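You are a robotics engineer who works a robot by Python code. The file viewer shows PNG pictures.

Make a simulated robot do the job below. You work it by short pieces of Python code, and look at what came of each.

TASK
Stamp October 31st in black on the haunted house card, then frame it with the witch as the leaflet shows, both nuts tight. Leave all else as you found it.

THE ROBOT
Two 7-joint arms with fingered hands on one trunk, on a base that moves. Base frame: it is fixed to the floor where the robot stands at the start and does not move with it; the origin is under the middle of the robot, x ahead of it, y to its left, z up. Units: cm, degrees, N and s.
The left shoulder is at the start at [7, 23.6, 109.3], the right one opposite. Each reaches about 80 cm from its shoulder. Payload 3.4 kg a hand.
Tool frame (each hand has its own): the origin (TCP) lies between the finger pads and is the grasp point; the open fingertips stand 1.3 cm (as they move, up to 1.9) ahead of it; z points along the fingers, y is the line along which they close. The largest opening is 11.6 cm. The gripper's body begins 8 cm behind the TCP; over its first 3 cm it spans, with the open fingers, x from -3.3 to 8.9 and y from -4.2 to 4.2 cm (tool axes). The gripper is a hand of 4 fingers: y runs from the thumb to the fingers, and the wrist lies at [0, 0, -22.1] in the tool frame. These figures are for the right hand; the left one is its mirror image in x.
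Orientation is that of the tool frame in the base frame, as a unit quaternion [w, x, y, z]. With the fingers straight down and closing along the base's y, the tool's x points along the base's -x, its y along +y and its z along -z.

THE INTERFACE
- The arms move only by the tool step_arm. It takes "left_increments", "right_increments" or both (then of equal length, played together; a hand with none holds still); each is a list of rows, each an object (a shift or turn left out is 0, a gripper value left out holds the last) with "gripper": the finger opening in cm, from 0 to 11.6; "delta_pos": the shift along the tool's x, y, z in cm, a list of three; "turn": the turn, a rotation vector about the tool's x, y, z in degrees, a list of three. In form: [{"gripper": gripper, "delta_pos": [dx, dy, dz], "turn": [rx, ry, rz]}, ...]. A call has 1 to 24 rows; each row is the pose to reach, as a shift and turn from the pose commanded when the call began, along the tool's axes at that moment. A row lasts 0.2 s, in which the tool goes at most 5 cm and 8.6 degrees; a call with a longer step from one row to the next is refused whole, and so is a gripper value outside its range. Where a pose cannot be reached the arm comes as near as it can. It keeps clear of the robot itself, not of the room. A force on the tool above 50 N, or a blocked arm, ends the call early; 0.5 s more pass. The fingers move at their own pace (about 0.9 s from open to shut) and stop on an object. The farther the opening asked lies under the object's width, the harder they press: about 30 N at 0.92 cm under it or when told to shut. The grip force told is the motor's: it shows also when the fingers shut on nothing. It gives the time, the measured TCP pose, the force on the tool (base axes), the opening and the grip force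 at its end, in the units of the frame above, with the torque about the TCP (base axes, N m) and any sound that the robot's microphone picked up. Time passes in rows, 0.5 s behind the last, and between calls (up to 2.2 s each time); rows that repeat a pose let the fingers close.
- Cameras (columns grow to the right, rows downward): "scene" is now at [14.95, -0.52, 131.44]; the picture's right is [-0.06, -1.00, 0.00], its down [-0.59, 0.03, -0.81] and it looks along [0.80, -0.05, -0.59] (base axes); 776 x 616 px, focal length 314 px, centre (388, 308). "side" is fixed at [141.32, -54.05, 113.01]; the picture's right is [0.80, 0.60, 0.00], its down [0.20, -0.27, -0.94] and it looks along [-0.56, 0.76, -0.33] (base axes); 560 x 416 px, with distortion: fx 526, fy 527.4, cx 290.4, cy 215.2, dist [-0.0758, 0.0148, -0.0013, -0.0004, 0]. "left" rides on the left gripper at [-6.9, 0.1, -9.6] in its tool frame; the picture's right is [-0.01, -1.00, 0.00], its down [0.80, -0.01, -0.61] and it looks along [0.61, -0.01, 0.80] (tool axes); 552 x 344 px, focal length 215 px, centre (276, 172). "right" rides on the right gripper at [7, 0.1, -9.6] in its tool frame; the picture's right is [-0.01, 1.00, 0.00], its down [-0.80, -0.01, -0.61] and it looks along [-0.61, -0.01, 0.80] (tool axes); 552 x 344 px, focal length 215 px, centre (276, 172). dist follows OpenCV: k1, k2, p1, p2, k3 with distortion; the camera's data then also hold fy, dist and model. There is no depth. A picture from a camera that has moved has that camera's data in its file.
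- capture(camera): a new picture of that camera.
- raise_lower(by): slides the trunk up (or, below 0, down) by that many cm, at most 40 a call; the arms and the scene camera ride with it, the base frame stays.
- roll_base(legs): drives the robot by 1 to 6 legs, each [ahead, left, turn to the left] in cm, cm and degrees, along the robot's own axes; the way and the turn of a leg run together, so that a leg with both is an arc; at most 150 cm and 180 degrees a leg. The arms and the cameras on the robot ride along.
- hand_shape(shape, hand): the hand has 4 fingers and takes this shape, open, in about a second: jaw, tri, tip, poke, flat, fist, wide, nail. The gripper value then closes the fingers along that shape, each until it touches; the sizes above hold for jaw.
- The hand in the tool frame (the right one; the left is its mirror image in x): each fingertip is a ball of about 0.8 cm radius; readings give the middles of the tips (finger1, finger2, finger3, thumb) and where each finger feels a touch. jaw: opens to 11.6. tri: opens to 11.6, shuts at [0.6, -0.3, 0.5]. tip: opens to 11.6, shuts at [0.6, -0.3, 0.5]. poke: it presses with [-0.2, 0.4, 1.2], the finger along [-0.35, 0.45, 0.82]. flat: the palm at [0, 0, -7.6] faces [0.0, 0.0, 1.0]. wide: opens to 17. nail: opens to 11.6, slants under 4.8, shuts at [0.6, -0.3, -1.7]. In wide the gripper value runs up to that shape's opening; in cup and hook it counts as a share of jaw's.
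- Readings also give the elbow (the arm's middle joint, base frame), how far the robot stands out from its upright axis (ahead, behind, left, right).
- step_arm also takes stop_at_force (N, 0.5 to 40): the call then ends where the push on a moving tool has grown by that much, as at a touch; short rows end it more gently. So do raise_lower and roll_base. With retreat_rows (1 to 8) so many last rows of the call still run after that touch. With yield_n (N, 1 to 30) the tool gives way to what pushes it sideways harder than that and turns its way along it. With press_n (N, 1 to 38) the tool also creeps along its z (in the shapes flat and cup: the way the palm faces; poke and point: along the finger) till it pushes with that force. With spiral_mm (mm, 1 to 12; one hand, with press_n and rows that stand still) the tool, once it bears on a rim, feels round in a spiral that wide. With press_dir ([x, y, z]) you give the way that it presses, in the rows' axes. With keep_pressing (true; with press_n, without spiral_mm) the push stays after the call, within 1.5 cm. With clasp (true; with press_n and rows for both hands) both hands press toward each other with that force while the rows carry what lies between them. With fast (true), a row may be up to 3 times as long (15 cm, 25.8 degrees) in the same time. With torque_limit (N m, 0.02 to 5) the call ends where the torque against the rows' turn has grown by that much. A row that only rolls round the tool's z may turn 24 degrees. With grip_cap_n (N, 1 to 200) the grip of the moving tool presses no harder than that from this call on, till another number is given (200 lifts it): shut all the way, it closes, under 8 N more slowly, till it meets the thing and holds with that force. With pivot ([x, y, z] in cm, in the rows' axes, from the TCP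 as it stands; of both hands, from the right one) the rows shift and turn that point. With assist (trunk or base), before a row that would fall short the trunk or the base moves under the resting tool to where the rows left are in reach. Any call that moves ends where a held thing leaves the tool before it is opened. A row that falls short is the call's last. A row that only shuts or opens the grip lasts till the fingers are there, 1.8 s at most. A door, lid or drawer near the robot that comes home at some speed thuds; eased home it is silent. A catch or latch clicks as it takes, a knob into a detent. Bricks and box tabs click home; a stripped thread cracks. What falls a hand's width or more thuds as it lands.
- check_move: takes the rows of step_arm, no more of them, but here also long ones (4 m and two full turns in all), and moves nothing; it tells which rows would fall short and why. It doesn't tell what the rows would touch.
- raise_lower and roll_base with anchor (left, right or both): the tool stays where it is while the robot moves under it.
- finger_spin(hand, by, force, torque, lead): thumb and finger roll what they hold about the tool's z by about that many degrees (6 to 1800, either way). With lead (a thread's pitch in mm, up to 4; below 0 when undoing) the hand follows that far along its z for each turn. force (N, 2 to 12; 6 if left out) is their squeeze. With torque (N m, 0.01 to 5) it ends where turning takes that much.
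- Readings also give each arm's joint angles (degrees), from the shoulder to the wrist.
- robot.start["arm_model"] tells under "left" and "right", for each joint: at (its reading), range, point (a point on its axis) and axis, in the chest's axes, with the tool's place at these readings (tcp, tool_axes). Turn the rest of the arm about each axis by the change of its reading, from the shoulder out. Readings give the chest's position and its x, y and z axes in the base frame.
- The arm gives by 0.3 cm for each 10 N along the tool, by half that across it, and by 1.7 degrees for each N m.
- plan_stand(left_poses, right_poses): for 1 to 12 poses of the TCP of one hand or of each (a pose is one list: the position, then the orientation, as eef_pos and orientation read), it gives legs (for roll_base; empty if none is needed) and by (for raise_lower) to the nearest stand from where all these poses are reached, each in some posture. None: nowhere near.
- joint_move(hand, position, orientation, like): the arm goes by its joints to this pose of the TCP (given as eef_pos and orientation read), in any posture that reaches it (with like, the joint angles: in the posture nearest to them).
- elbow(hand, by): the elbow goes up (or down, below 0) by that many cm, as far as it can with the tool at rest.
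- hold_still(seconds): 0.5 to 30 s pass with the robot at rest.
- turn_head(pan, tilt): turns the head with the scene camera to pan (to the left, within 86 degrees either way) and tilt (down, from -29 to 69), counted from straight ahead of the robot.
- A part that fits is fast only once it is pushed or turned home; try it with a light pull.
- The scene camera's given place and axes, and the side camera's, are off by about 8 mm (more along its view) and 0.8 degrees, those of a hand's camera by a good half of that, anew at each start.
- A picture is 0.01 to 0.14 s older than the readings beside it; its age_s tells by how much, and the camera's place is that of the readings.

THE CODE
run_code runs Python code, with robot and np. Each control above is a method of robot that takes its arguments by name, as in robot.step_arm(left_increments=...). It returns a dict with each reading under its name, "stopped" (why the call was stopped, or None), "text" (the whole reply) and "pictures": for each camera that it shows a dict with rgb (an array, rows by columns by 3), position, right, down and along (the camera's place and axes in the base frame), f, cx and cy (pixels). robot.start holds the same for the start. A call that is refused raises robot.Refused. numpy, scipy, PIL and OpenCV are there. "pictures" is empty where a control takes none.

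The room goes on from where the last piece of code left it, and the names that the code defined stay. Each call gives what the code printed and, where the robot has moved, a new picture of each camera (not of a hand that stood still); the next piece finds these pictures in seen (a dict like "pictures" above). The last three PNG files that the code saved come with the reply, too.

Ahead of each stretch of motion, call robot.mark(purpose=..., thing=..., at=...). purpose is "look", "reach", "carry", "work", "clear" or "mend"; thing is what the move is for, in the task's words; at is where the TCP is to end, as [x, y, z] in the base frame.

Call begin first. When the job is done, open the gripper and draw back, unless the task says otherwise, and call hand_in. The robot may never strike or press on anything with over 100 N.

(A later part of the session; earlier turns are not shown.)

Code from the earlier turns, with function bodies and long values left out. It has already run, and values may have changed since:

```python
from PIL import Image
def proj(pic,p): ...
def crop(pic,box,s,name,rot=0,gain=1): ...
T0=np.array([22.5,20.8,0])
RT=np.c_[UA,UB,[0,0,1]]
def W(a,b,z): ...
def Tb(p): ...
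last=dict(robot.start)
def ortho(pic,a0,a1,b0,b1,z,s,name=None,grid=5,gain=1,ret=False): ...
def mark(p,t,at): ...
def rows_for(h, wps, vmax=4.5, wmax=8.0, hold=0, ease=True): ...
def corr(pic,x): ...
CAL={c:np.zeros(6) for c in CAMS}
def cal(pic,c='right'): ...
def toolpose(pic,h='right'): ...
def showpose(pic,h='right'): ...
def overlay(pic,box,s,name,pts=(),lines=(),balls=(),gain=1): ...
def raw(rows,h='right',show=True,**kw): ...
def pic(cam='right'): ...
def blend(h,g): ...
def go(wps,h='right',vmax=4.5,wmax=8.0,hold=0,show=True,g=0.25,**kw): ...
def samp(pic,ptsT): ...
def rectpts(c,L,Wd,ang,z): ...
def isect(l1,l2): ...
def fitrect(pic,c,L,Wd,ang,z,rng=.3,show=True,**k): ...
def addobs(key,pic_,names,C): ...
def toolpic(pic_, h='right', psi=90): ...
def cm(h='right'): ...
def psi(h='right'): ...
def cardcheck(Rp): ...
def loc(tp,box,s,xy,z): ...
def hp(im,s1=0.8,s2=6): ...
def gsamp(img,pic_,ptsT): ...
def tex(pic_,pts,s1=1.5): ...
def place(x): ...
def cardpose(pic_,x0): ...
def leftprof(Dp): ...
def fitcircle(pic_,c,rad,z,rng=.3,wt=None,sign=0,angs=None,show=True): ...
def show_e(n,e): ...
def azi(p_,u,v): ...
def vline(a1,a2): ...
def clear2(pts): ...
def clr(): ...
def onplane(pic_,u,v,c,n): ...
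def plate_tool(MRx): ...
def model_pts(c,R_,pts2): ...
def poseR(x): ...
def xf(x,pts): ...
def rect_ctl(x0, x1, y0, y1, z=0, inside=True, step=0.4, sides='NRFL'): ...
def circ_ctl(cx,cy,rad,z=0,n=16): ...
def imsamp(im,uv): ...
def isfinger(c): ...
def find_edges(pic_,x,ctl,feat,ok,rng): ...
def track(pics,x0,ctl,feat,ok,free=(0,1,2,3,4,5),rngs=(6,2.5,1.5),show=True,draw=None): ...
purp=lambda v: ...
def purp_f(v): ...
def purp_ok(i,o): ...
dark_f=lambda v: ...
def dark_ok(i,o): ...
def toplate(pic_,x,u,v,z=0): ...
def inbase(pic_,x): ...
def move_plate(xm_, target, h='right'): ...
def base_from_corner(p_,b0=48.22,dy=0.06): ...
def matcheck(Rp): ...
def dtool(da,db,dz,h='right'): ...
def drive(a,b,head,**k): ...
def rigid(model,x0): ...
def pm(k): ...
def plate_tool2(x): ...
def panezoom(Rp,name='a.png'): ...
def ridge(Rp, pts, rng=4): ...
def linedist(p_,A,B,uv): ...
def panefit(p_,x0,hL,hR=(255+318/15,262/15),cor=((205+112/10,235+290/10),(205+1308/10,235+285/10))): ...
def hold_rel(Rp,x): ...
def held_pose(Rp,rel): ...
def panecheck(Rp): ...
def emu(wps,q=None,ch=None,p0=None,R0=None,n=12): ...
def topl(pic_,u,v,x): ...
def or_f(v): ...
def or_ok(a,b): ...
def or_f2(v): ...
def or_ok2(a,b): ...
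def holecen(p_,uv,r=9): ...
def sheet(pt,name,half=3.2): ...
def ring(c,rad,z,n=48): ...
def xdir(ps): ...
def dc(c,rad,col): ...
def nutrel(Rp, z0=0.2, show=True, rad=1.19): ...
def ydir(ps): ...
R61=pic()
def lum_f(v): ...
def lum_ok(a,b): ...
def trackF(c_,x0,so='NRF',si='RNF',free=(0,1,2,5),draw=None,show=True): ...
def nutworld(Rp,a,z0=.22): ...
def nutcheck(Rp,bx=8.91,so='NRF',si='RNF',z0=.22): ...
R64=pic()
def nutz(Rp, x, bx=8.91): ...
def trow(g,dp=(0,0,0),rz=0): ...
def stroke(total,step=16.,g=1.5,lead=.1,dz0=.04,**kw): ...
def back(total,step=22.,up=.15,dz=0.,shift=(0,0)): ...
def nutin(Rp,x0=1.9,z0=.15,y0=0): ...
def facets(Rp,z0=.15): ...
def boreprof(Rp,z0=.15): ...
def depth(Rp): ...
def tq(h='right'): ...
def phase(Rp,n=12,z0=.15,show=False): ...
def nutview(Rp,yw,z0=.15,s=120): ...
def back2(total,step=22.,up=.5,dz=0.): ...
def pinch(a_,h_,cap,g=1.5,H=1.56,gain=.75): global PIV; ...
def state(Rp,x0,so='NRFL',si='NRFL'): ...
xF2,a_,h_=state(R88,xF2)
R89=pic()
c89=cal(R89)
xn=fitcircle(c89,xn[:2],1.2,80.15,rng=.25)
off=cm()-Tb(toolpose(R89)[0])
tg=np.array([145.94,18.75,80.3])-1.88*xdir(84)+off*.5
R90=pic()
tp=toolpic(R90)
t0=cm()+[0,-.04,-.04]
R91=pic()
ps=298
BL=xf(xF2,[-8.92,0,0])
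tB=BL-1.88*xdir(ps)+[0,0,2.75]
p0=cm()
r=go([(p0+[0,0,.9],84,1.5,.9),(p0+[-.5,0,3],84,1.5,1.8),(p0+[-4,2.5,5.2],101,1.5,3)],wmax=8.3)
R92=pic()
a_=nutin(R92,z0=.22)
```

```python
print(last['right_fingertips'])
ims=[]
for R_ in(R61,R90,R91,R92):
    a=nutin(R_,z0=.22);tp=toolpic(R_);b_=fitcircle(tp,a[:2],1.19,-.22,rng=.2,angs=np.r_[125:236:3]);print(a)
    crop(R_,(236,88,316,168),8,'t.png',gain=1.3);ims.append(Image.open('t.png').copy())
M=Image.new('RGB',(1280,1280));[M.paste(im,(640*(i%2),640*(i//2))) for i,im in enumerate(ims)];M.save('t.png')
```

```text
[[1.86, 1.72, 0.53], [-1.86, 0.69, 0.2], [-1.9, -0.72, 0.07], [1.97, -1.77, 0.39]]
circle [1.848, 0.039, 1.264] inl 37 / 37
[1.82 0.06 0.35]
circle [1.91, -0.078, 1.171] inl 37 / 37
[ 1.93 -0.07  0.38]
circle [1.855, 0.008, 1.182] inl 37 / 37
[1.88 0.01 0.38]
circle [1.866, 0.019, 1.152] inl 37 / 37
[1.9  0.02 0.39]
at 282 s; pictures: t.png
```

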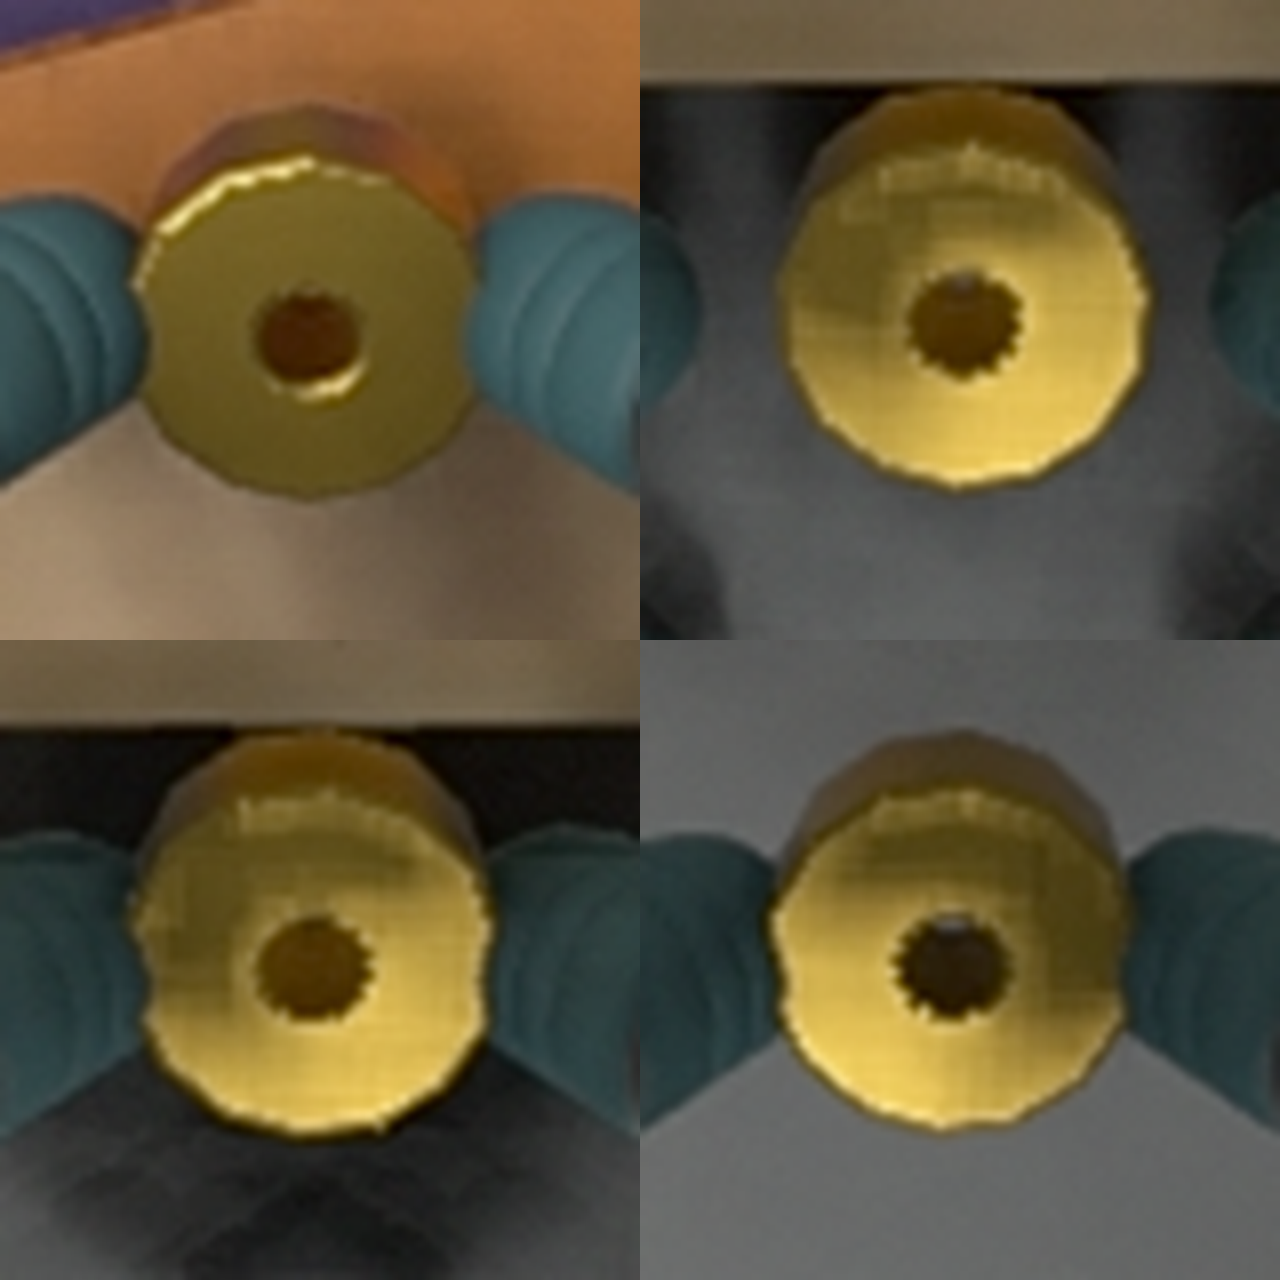

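```python
wp=[((128,29,86.5),142,1.15),((110,39,86.5),203,1.15),((93,45.5,86),266,1.15),(tB,ps,1.15)]
rows,_=rows_for('right',wp,4.5,8.4);print(len(rows))
r=go(wp,vmax=4.5,wmax=8.4,grip_cap_n=10)
print(clr())
def nutcheck2(Rp,x0,z0=.22,bx=-8.92,by=0):
    a=nutin(Rp,z0=z0);x=trackF(cal(Rp),x0,so='NLF',si='LNF',draw='a.png')
    nt,nb=nutworld(Rp,a,z0);bo=xf(x,[bx,by,.92]);print('nut in tool',a,'top',nt,'bolt tip',bo,'bolt-nut',bo-nb);return bo-nb,x,nt
R93=pic();dlt,x,nt=nutcheck2(R93,xF2)
S93=pic('side');crop(S93,(350,270,440,340),12,'b.png',gain=1.3)
```

```text
24
right t 288.0 tcp [86.55 48.61 84.26] psi,tilts [-61.93   0.24   0.08] w 1.52 grip 10.4 F [0.22 0.35 0.3 ] T [ 0.02 -0.04 -0.02] 
   elbow [107.19  31.9  122.38] q [  54.4   31.   -91.7   67.1 -112.9   60.2 -150.9] chest [ 79.67  -2.72 137.17] stopped None
  extra {'right_touch': [[1.87, 1.2, 0.48], None, None, [1.81, -1.16, 0.46]]}
leaflet 24.1 shelf 22.5
front [93.9  47.61 80.76  0.    0.   -1.7 ] n 207 inl 196 mad 0.10
nut in tool [ 1.93 -0.02  0.36] top [84.89 47.89 84.14] bolt tip [84.99 47.88 81.68] bolt-nut [ 0.1  -0.02 -1.16]
at 288 s; pictures: scene, right, side, a.png, b.png
```

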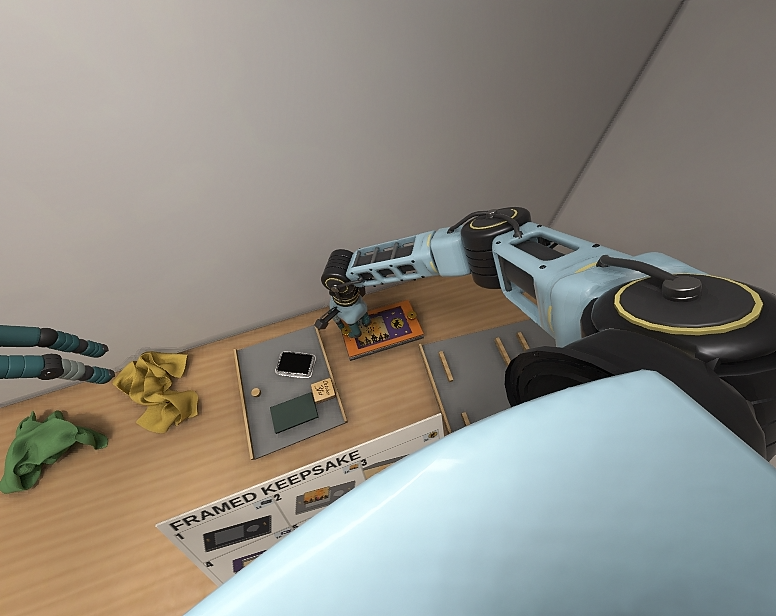

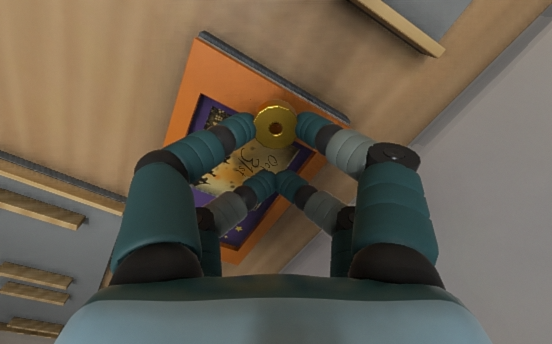

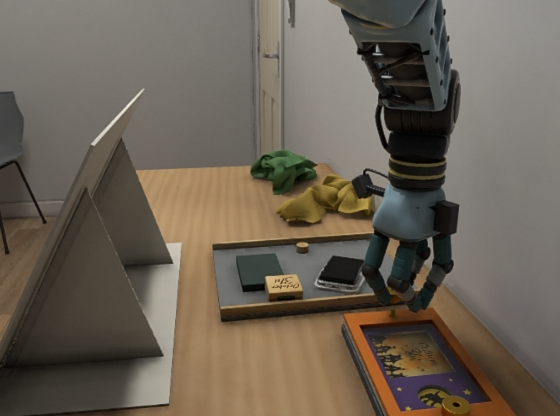

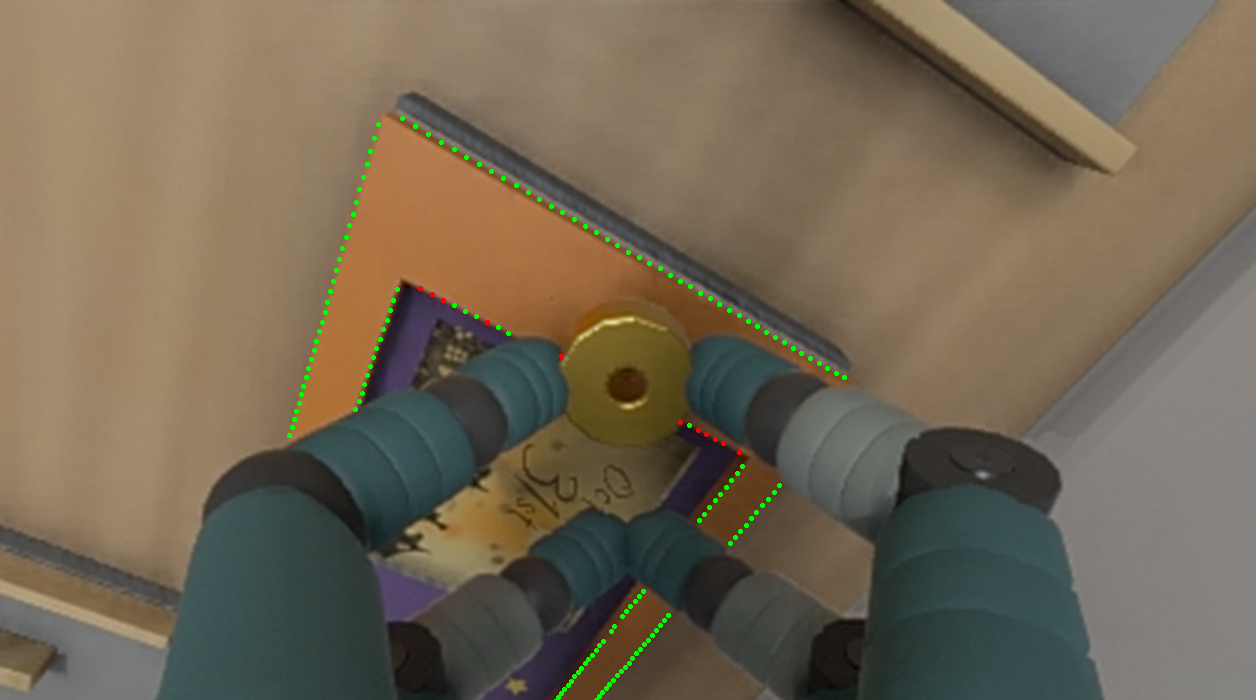

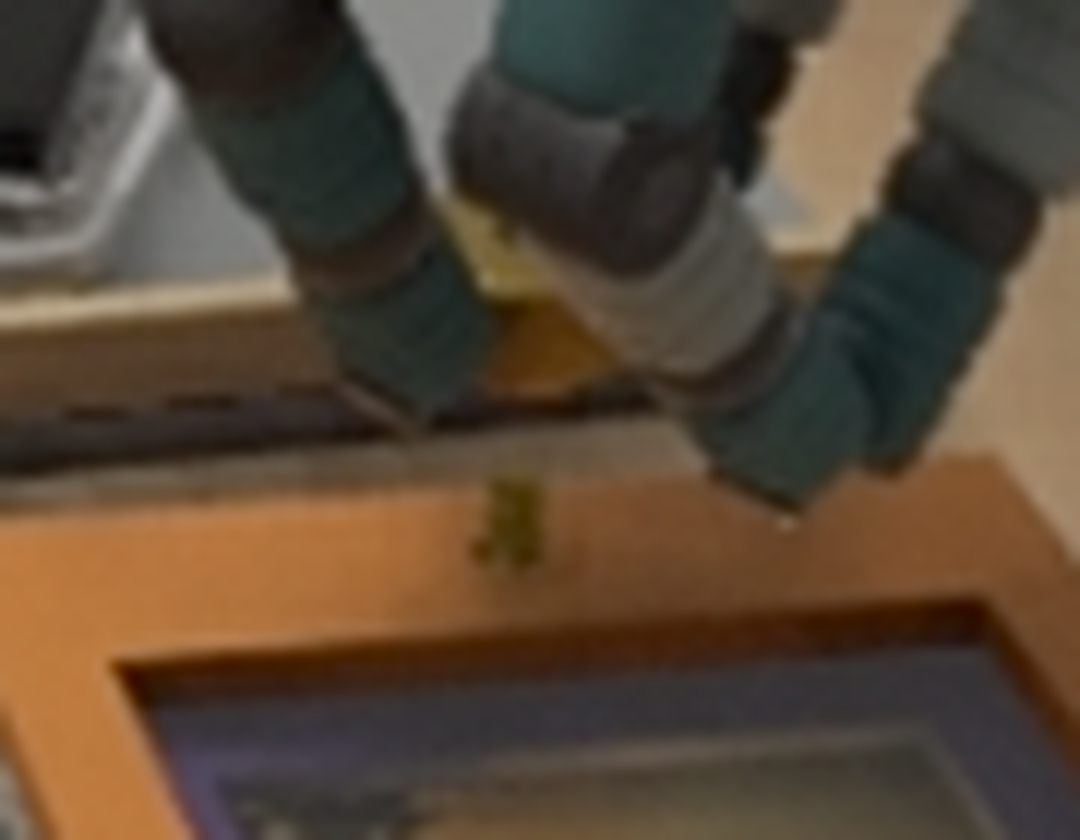

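```python
def nutcheck2(Rp,x0,z0=.22,bx=-8.92,by=0.03):
    a=nutin(Rp,z0=z0);x=trackF(cal(Rp),x0,so='NF',si='LNF',draw='a.png')
    nt,nb=nutworld(Rp,a,z0);bo=xf(x,[bx,by,.92]);print('nut in tool',a,'top',nt,'bolt tip',bo,'bolt-nut',bo-nb);return bo-nb,x,nt
dlt,x,nt=nutcheck2(R93,x)
cs=corr(S93,CAL['side'])
print('side: bolt tip',350+517/12,270+487/12,proj(cs,W(*xf(x,[-8.92,.03,.92]))),'window corners',proj(cs,T0+xf(x,[[-7.45,-4.49,0],[-7.45,4.49,0]])@RT.T),(350+112/12,270+663/12),(350+985/12,270+602/12))
print('nut bore',(350+505/12,270+228/12),proj(cs,W(*nt)),'nut bottom ring',proj(cs,T0+ring(nt,1.2,nt[2]-1.38,9)@RT.T))
print(cm(),Tb(toolpose(R93)[0]))
```

```text
front [93.94 47.61 80.77  0.    0.   -1.75] n 165 inl 164 mad 0.09
nut in tool [ 1.93 -0.02  0.36] top [84.89 47.89 84.14] bolt tip [85.02 47.91 81.69] bolt-nut [ 0.13  0.01 -1.15]
side: bolt tip 393.0833333333333 310.5833333333333 [[393.48 307.6 ]] window corners [[359.68 323.44]
 [432.56 317.79]] (359.3333333333333, 325.25) (432.0833333333333, 320.1666666666667)
nut bore (392.0833333333333, 289.0) [[394.51 288.82]] nut bottom ring [[397.17 304.02]
 [402.93 301.97]
 [403.14 298.32]
 [397.87 295.22]
 [390.24 294.43]
 [384.54 296.36]
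 [384.08 299.97]
 [389.29 303.18]
 [397.17 304.02]]
[86.73 48.69 84.4 ] [86.59 48.8  84.37]
at 288 s; pictures: a.png
```

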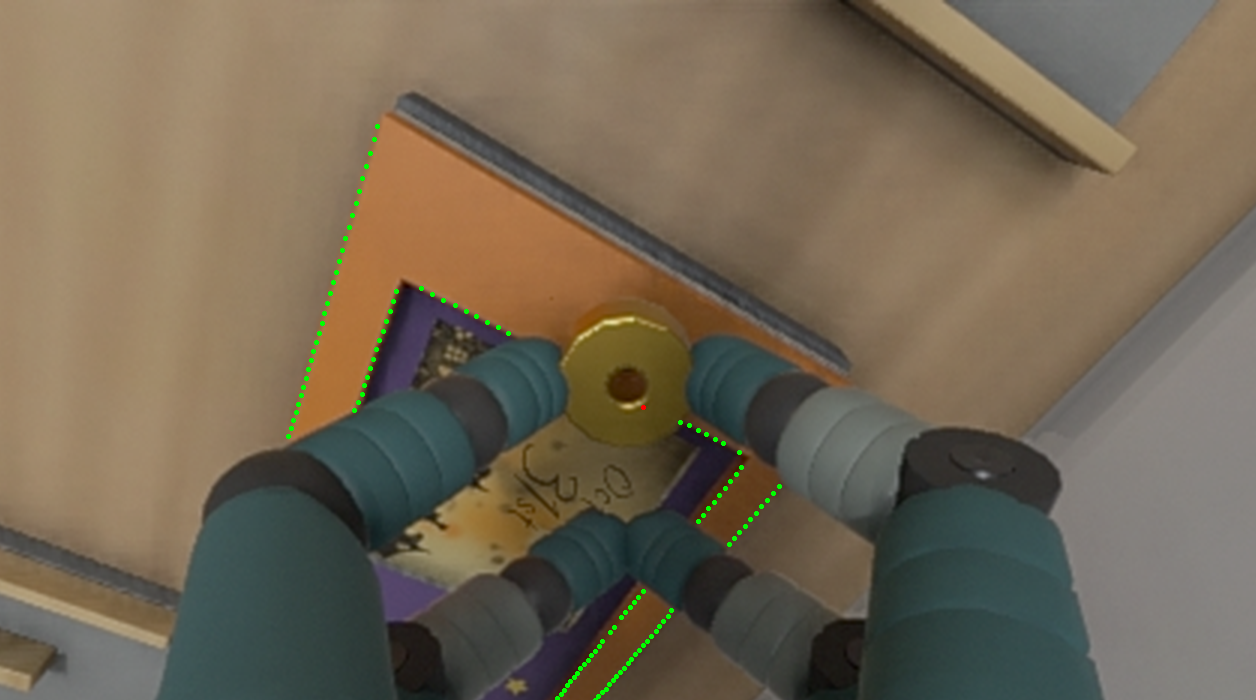

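```python
r=go([(cm()+[.07,0,-.8],ps,1.15)],vmax=.4,g=0)
R94=pic();dlt,x,nt=nutcheck2(R94,x,z0=.27)
```

```text
right t 289.8 tcp [86.8  48.66 83.52] psi,tilts [-61.93   0.14   0.21] w 1.52 grip 10.2 F [ 0.91 -0.39 -1.  ] T [-0.01  0.01 -0.02] 
   elbow [106.61  31.84 122.2 ] q [  53.7   30.2  -91.9   65.3 -112.8   59.3 -151.6] chest [ 79.64  -2.71 137.17] stopped None
  extra {'right_touch': [[1.76, 1.19, 0.42], None, None, [1.89, -1.1, 0.4]]}
front [94.   47.51 80.64  0.    0.   -1.89] n 162 inl 160 mad 0.11
nut in tool [ 1.9  -0.01  0.35] top [85.11 47.77 83.17] bolt tip [85.09 47.83 81.56] bolt-nut [-0.03  0.06 -0.31]
at 290 s; pictures: scene, right, side, a.png
```

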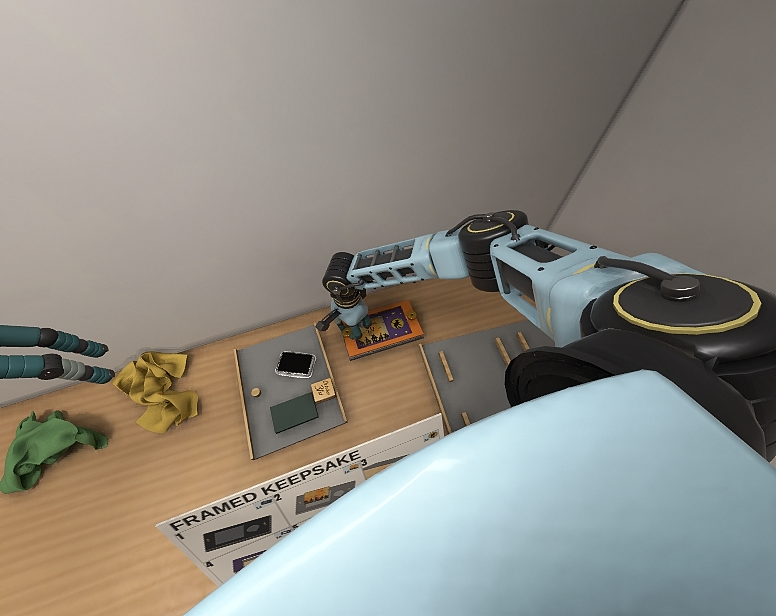

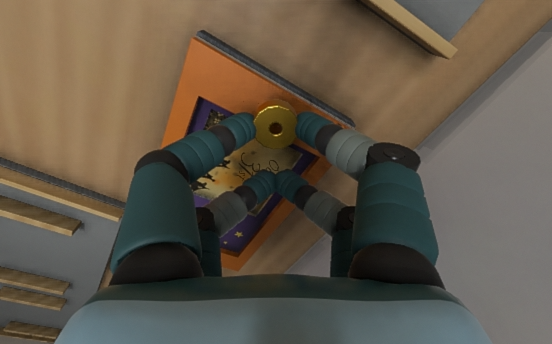

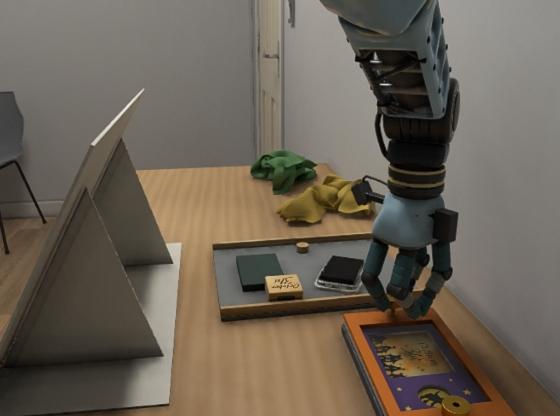

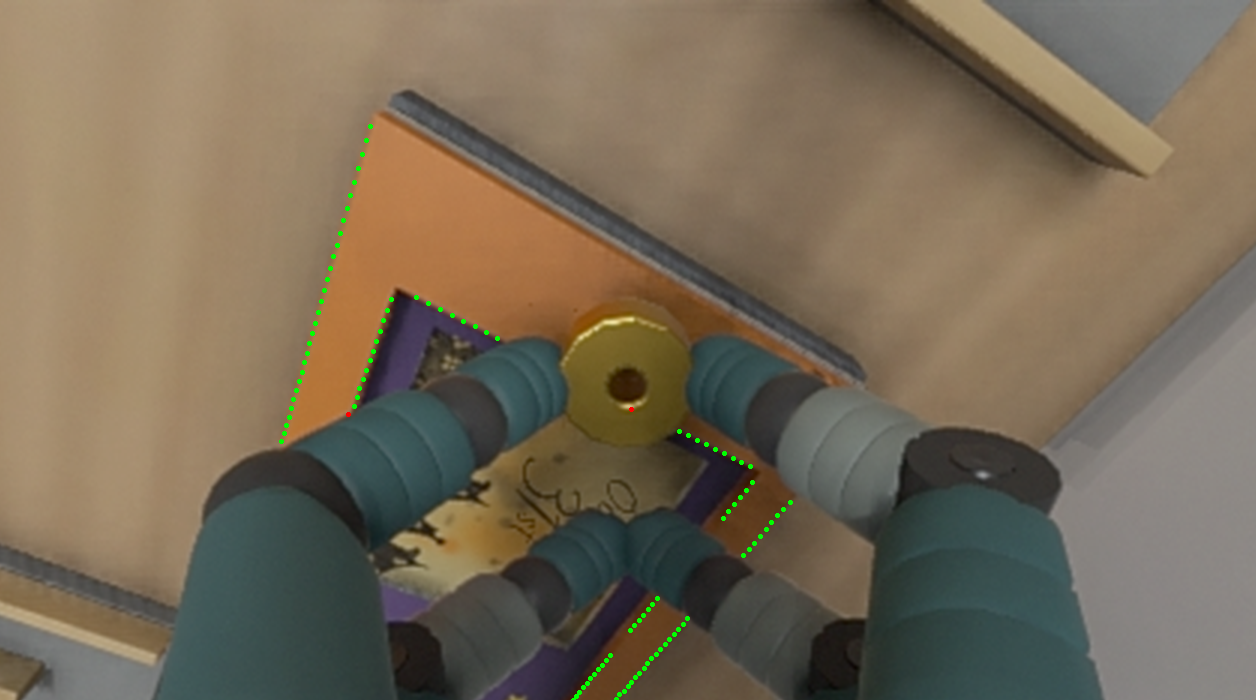

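```python
p0=cm()
r=go([(p0+[-.01,.05,-.12],ps,1.15,.12),(p0+[-.01,.05,-1.0],ps,1.15,.13)],stop_at_force=2.2,g=0)
R95=pic();dlt,x,nt=nutcheck2(R95,x,z0=.27)
S95=pic('side');crop(S95,(350,270,440,340),12,'a.png',gain=1.3)
```

```text
right t 292.4 tcp [86.87 48.69 82.76] psi,tilts [-61.95   0.13   0.1 ] w 1.36 grip 5.7 F [-0.03  1.06 -0.8 ] T [0.01 0.01 0.  ] 
   elbow [106.17  31.78 121.52] q [  53.    29.2  -91.9   63.  -112.6   58.2 -152.6] chest [ 79.65  -2.69 137.17] stopped stopped in row 8 (right hand): the force on the tool changed by as much as was asked; the commanded pose now lies on the row's line, as far along as the tool got
  extra {'right_touch': [[1.94, 1.18, 0.46], None, None, [1.87, -1.2, 0.44]], 'stopped in row 8 (right hand)': "the force on the tool changed by as much as was asked; the commanded pose now lies on the row's line, as far along as the tool got"}
front [93.94 47.55 80.77  0.    0.   -1.73] n 164 inl 160 mad 0.09
nut in tool [1.88 0.   0.35] top [85.19 47.88 82.44] bolt tip [85.02 47.85 81.69] bolt-nut [-0.17 -0.03  0.56]
at 292 s; pictures: scene, right, side, a.png
```

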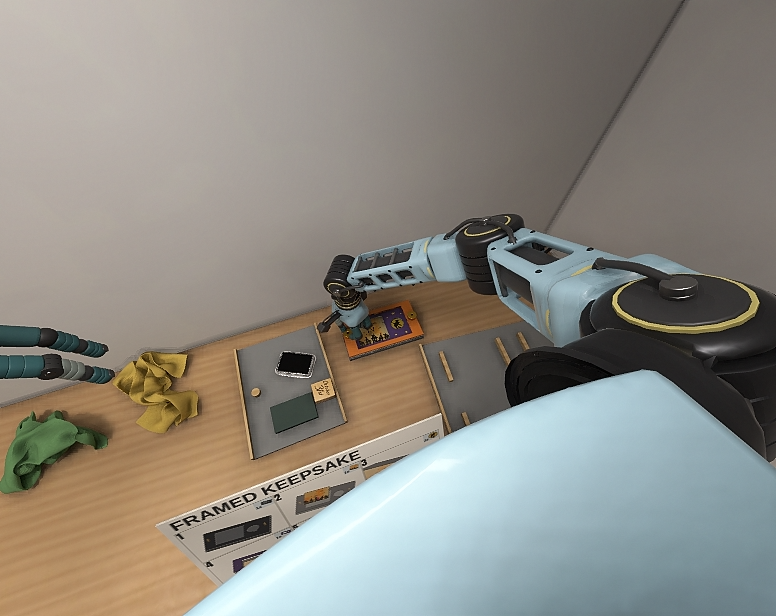

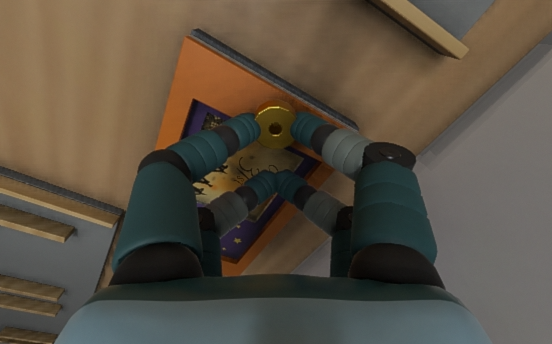

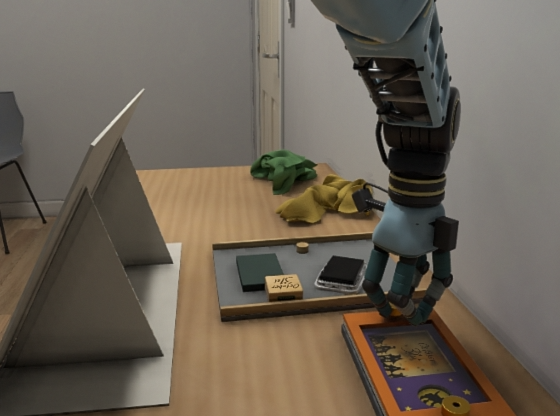

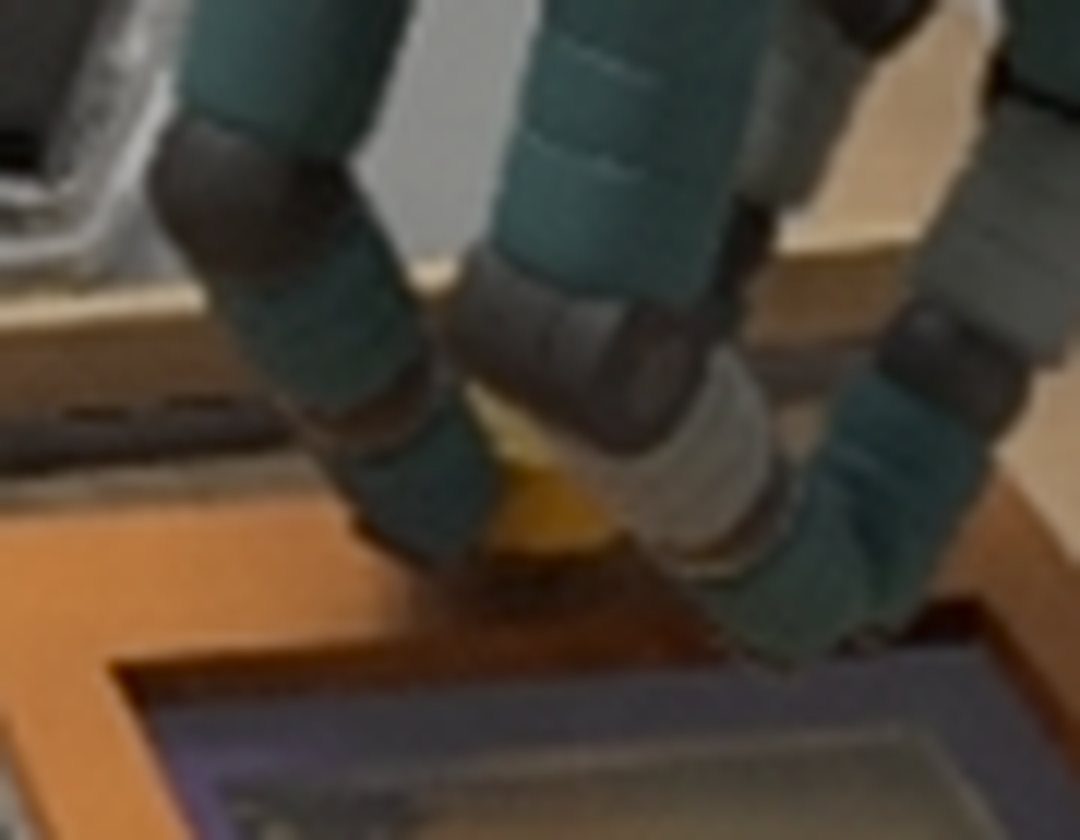

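```python
print(last['right_fingertips'])
ims=[]
for R_ in(R64,R93,R94,R95):
    crop(R_,(236,88,316,168),8,'t.png',gain=1.3);ims.append(Image.open('t.png').copy())
M=Image.new('RGB',(1280,1280));[M.paste(im,(640*(i%2),640*(i//2))) for i,im in enumerate(ims)];M.save('t.png')
print(trackF(cal(R95),x,so='NF',si='LNF',free=range(6)))
```

```text
[[1.86, 1.38, 0.42], [-1.89, 0.55, 0.07], [-1.96, -0.48, 0.16], [1.95, -1.57, 0.35]]
front [93.93 47.56 80.77 -0.05  0.07 -1.72] n 165 inl 160 mad 0.07
[93.93 47.56 80.77 -0.05  0.07 -1.72]
at 292 s; pictures: t.png
```

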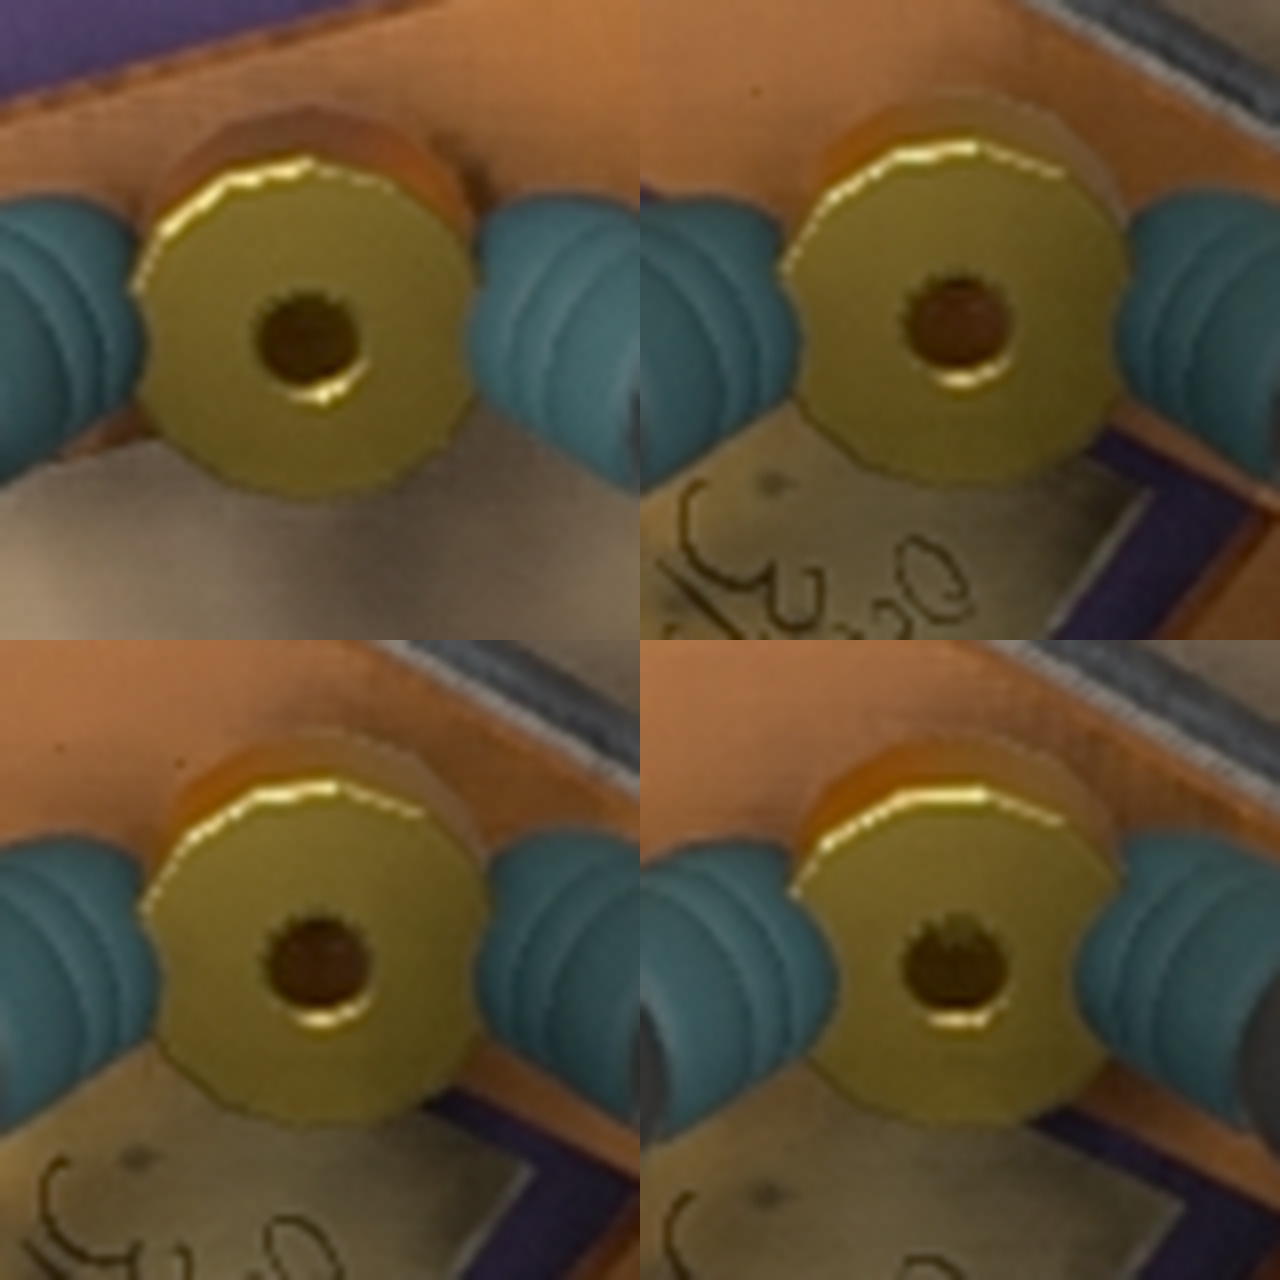

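```python
mark('work','brass nut 2',cm()-[0,0,.4])
xF2=x.copy()
def state(Rp,x0):
    # use only edges that the camera sees as silhouettes or by brightness
    cp_=(Tb(Rp['position'])-x0[:3])@poseR(x0)
    so=''.join(s for s,ok in zip('NFLR',(cp_[1]>-5.5,cp_[1]<5.5,cp_[0]>-10,cp_[0]<10)) if ok)
    x=trackF(cal(Rp),x0,so=so,si='NRFL');a=nutin(Rp,z0=.2);h_=Tb(toolpose(Rp)[0])[2]-x[2];print('  nut in tool',a[0].round(2),-a[1].round(2),'tcp above front %.2f'%h_);return x,a,h_
PIV=[1.9,0.,0.]
def stroke(total,step=13.,g=1.1,lead=.1,dz0=.0,sh=(0,0),**kw):
    n=int(np.ceil(abs(total)/step));ts=np.arange(1,n+1)/n*total
    f=lambda i:min(1,(i+1)/3)
    return raw([trow(g,(sh[0]*f(i),sh[1]*f(i),dz0*f(i)+lead*t/360),t) for i,t in enumerate(ts)],pivot=PIV,**kw)
r=stroke(308,g=1.0,dz0=.08,sh=(.06,0),torque_limit=.1,fast=True,grip_cap_n=10)
R96=pic();xF2,a_,h_=state(R96,xF2);print(np.round(depth(R96),2),tq())
S96=pic('side');crop(S96,(350,270,440,340),12,'a.png',gain=1.3)
```

```text
right t 297.8 tcp [85.48 49.75 82.62] psi,tilts [-9.8  -0.07 -0.15] w 1.19 grip 6.5 F [1.38 1.01 0.  ] T [ 0.08 -0.02  0.06] 
   elbow [102.57  26.71 115.67] q [  32.7   17.2  -46.6   56.9 -144.1   73.8  140.3] chest [ 79.67  -2.72 137.13] stopped None
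  extra {'right_touch': [[1.8, 1.12, 0.35], None, None, [1.74, -1.22, 0.52]]}
front [94.18 47.46 80.63  0.    0.   -1.7 ] n 235 inl 203 mad 0.11
  nut in tool 1.93 -0.08 tcp above front 1.93
[-0.33  0.12  0.45  1.95] 0.0374463985318856
at 298 s; pictures: scene, right, side, a.png
```

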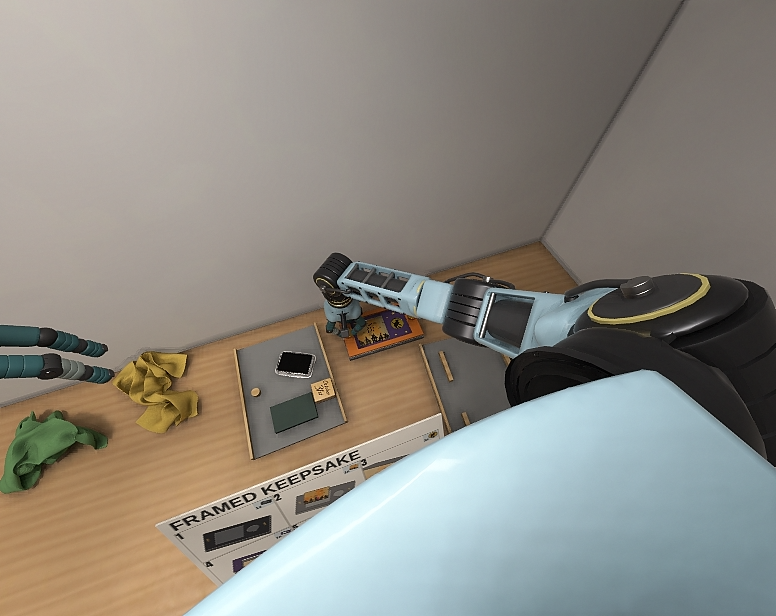

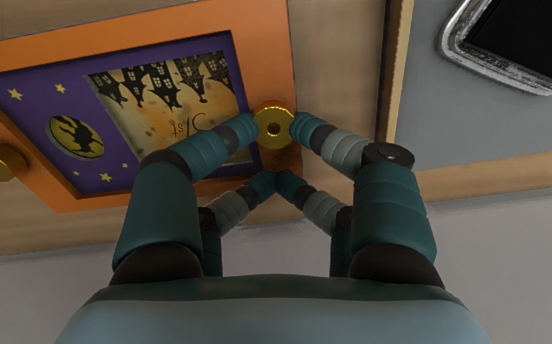

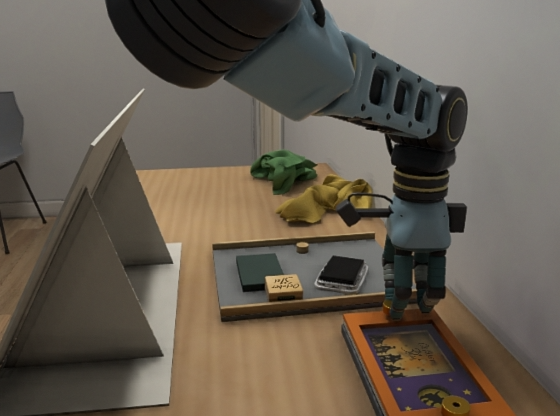

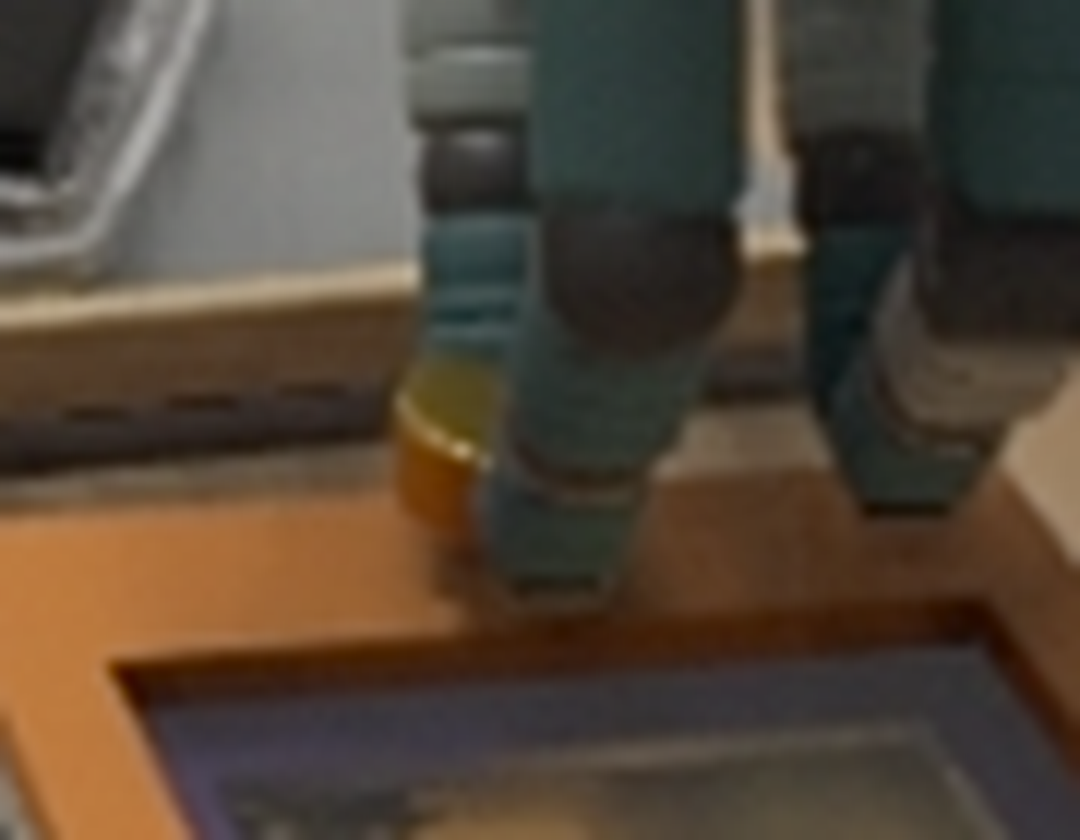

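```python
print(clr())
r=back2(300,up=.4,dz=.12)
print(clr())
R97=pic();xF2,a_,h_=state(R97,xF2);print(np.round(depth(R97),2))
S97=pic('side');crop(S97,(350,270,440,340),12,'a.png',gain=1.3)
```

```text
leaflet 16.2 shelf 22.5
right t 302.6 tcp [86.89 48.64 82.4 ] psi,tilts [-70.07  -0.11   0.02] w 2.73 grip 0.0 F [-0.49  0.09  0.1 ] T [0.02 0.01 0.02] 
   elbow [106.26  31.91 121.88] q [  53.1   28.9  -92.8   62.4 -111.8   57.6 -144.8] chest [ 79.66  -2.73 137.15] stopped None
leaflet 23.1 shelf 22.5
front [94.05 47.52 80.79  0.    0.   -1.77] n 152 inl 142 mad 0.10
  nut in tool 1.77 -0.06 tcp above front 1.62
[-0.35  0.14  0.49  1.79]
at 303 s; pictures: scene, right, side, a.png
```

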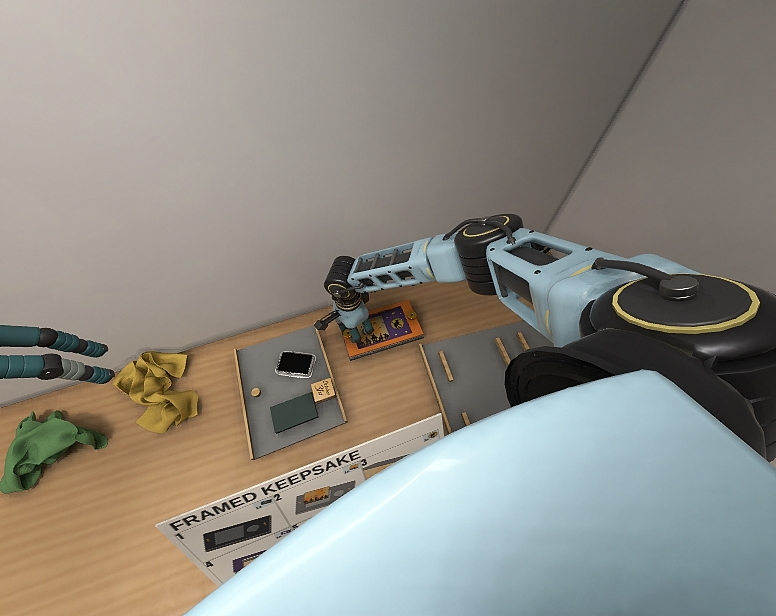

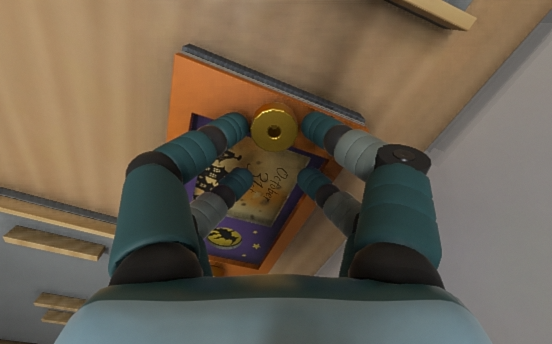

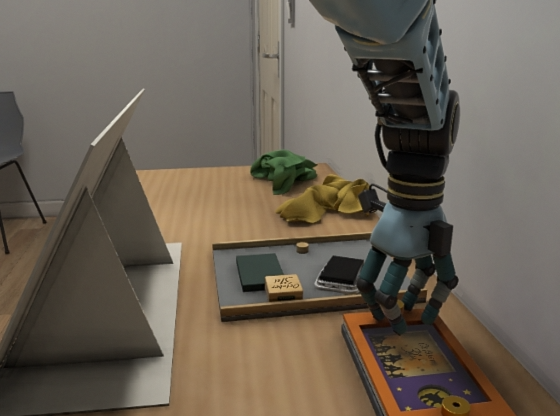

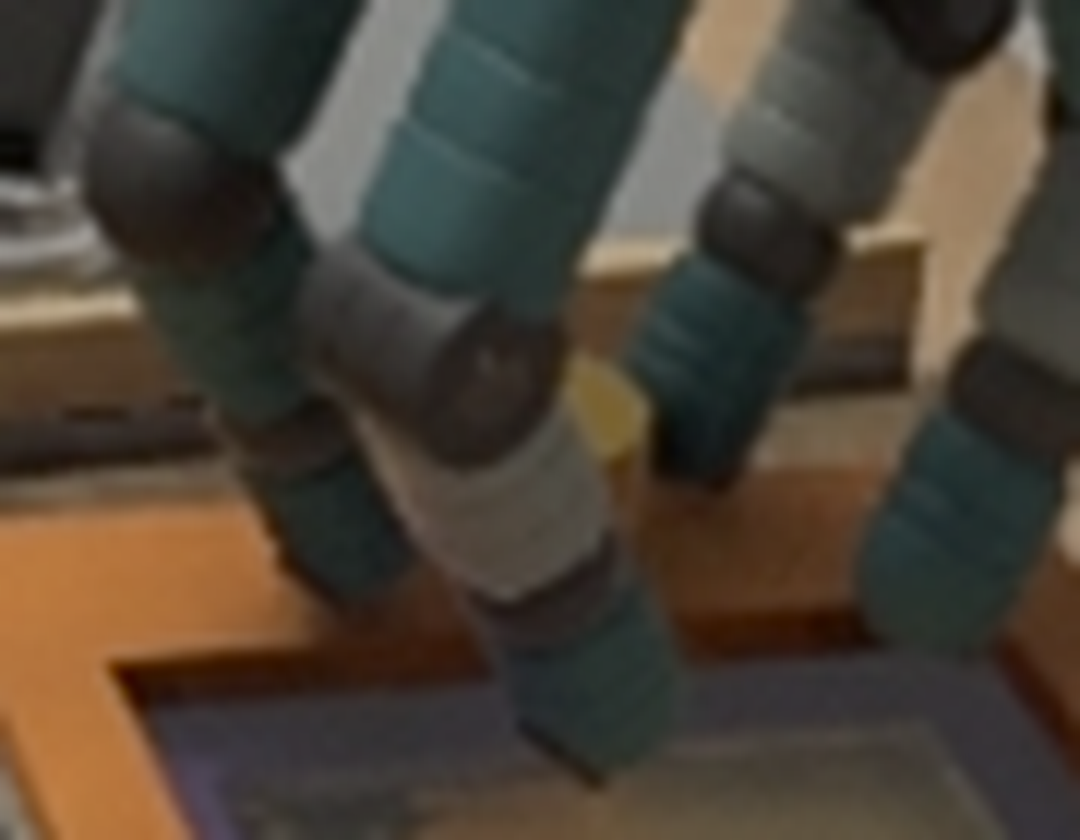

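```python
TOP=1.70
def nutxy(Rp,h_): a=nutin(Rp,z0=h_-TOP);return np.array([a[0],-a[1]])
def grab(Rp,h_,H,cap=10,g=1.2):
    n=nutxy(Rp,h_);assert abs(n[0]-1.9)<.5 and abs(n[1])<.45,n
    d=(.6*(n[0]-1.88),.6*n[1],float(np.clip(.7*(h_-H),-.2,.2)))
    return raw([trow(2.3,d),trow(g,d)],grip_cap_n=cap,show=False)
def run(total,lead=.1,g=1.2,**kw):
    global xF2,PIV,TOP
    Rp=pic();xF2,a_,h_=state(Rp,xF2);n=nutxy(Rp,h_);print('   nut',n,last['right_width'],last['right_finger_force'])
    assert abs(n[0]-1.9)<.25 and abs(n[1])<.2,n
    PIV=[float(n[0]),float(n[1]*.6),0.]
    r=stroke(total,g=g,lead=lead,**kw)
    TOP-=.1*total/360
    Rp=pic();xF2,a_,h_=state(Rp,xF2);print('   depth',np.round(depth(Rp),2),'torque %.3f'%tq(),clr());return r,Rp
grab(R97,h_,1.66)
r,R98=run(298,torque_limit=.1,fast=True)
assert not r['stopped']
r=back2(298,up=.4,dz=-.06)
R99=pic();xF2,a_,h_=state(R99,xF2);print(nutxy(R99,h_))
```

```text
extra {'right_touch': [[1.76, 1.31, 0.38], None, None, [1.89, -1.18, 0.39]]}
front [94.03 47.54 80.71  0.    0.   -1.82] n 154 inl 148 mad 0.08
  nut in tool 1.68 0.01 tcp above front 1.59
   nut [1.83 0.02] 2.15 10.4
right t 309.5 tcp [85.44 49.66 82.3 ] psi,tilts [-7.99 -0.25  0.03] w 2.09 grip 10.4 F [ 0.08  0.21 -1.2 ] T [ 0.08 -0.02  0.03] 
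   elbow [102.54  26.62 115.46] q [  32.8   17.   -47.1   56.2 -144.1   73.2  138.3] chest [ 79.64  -2.69 137.17] stopped None
  extra {'right_touch': [[1.71, 1.13, 0.35], None, None, [1.94, -1.27, 0.43]]}
front [94.   47.48 80.76  0.    0.   -1.69] n 218 inl 186 mad 0.11
  nut in tool 1.76 -0.04 tcp above front 1.65
   depth [-0.35  0.1   0.45  1.79] torque 0.029 leaflet 16.1 shelf 22.5
right t 314.6 tcp [86.94 48.35 82.39] psi,tilts [-70.18   0.     0.  ] w 2.94 grip 0.0 F [ 0.19 -0.5  -0.1 ] T [-0.01  0.01 -0.02] 
   elbow [106.24  31.83 121.66] q [  52.9   29.2  -92.6   63.  -112.3   57.6 -144.2] chest [ 79.65  -2.72 137.21] stopped None
front [94.03 47.41 80.75  0.    0.   -1.82] n 161 inl 152 mad 0.10
  nut in tool 1.81 0.04 tcp above front 1.69
[1.87 0.04]
at 315 s; pictures: scene, side
```

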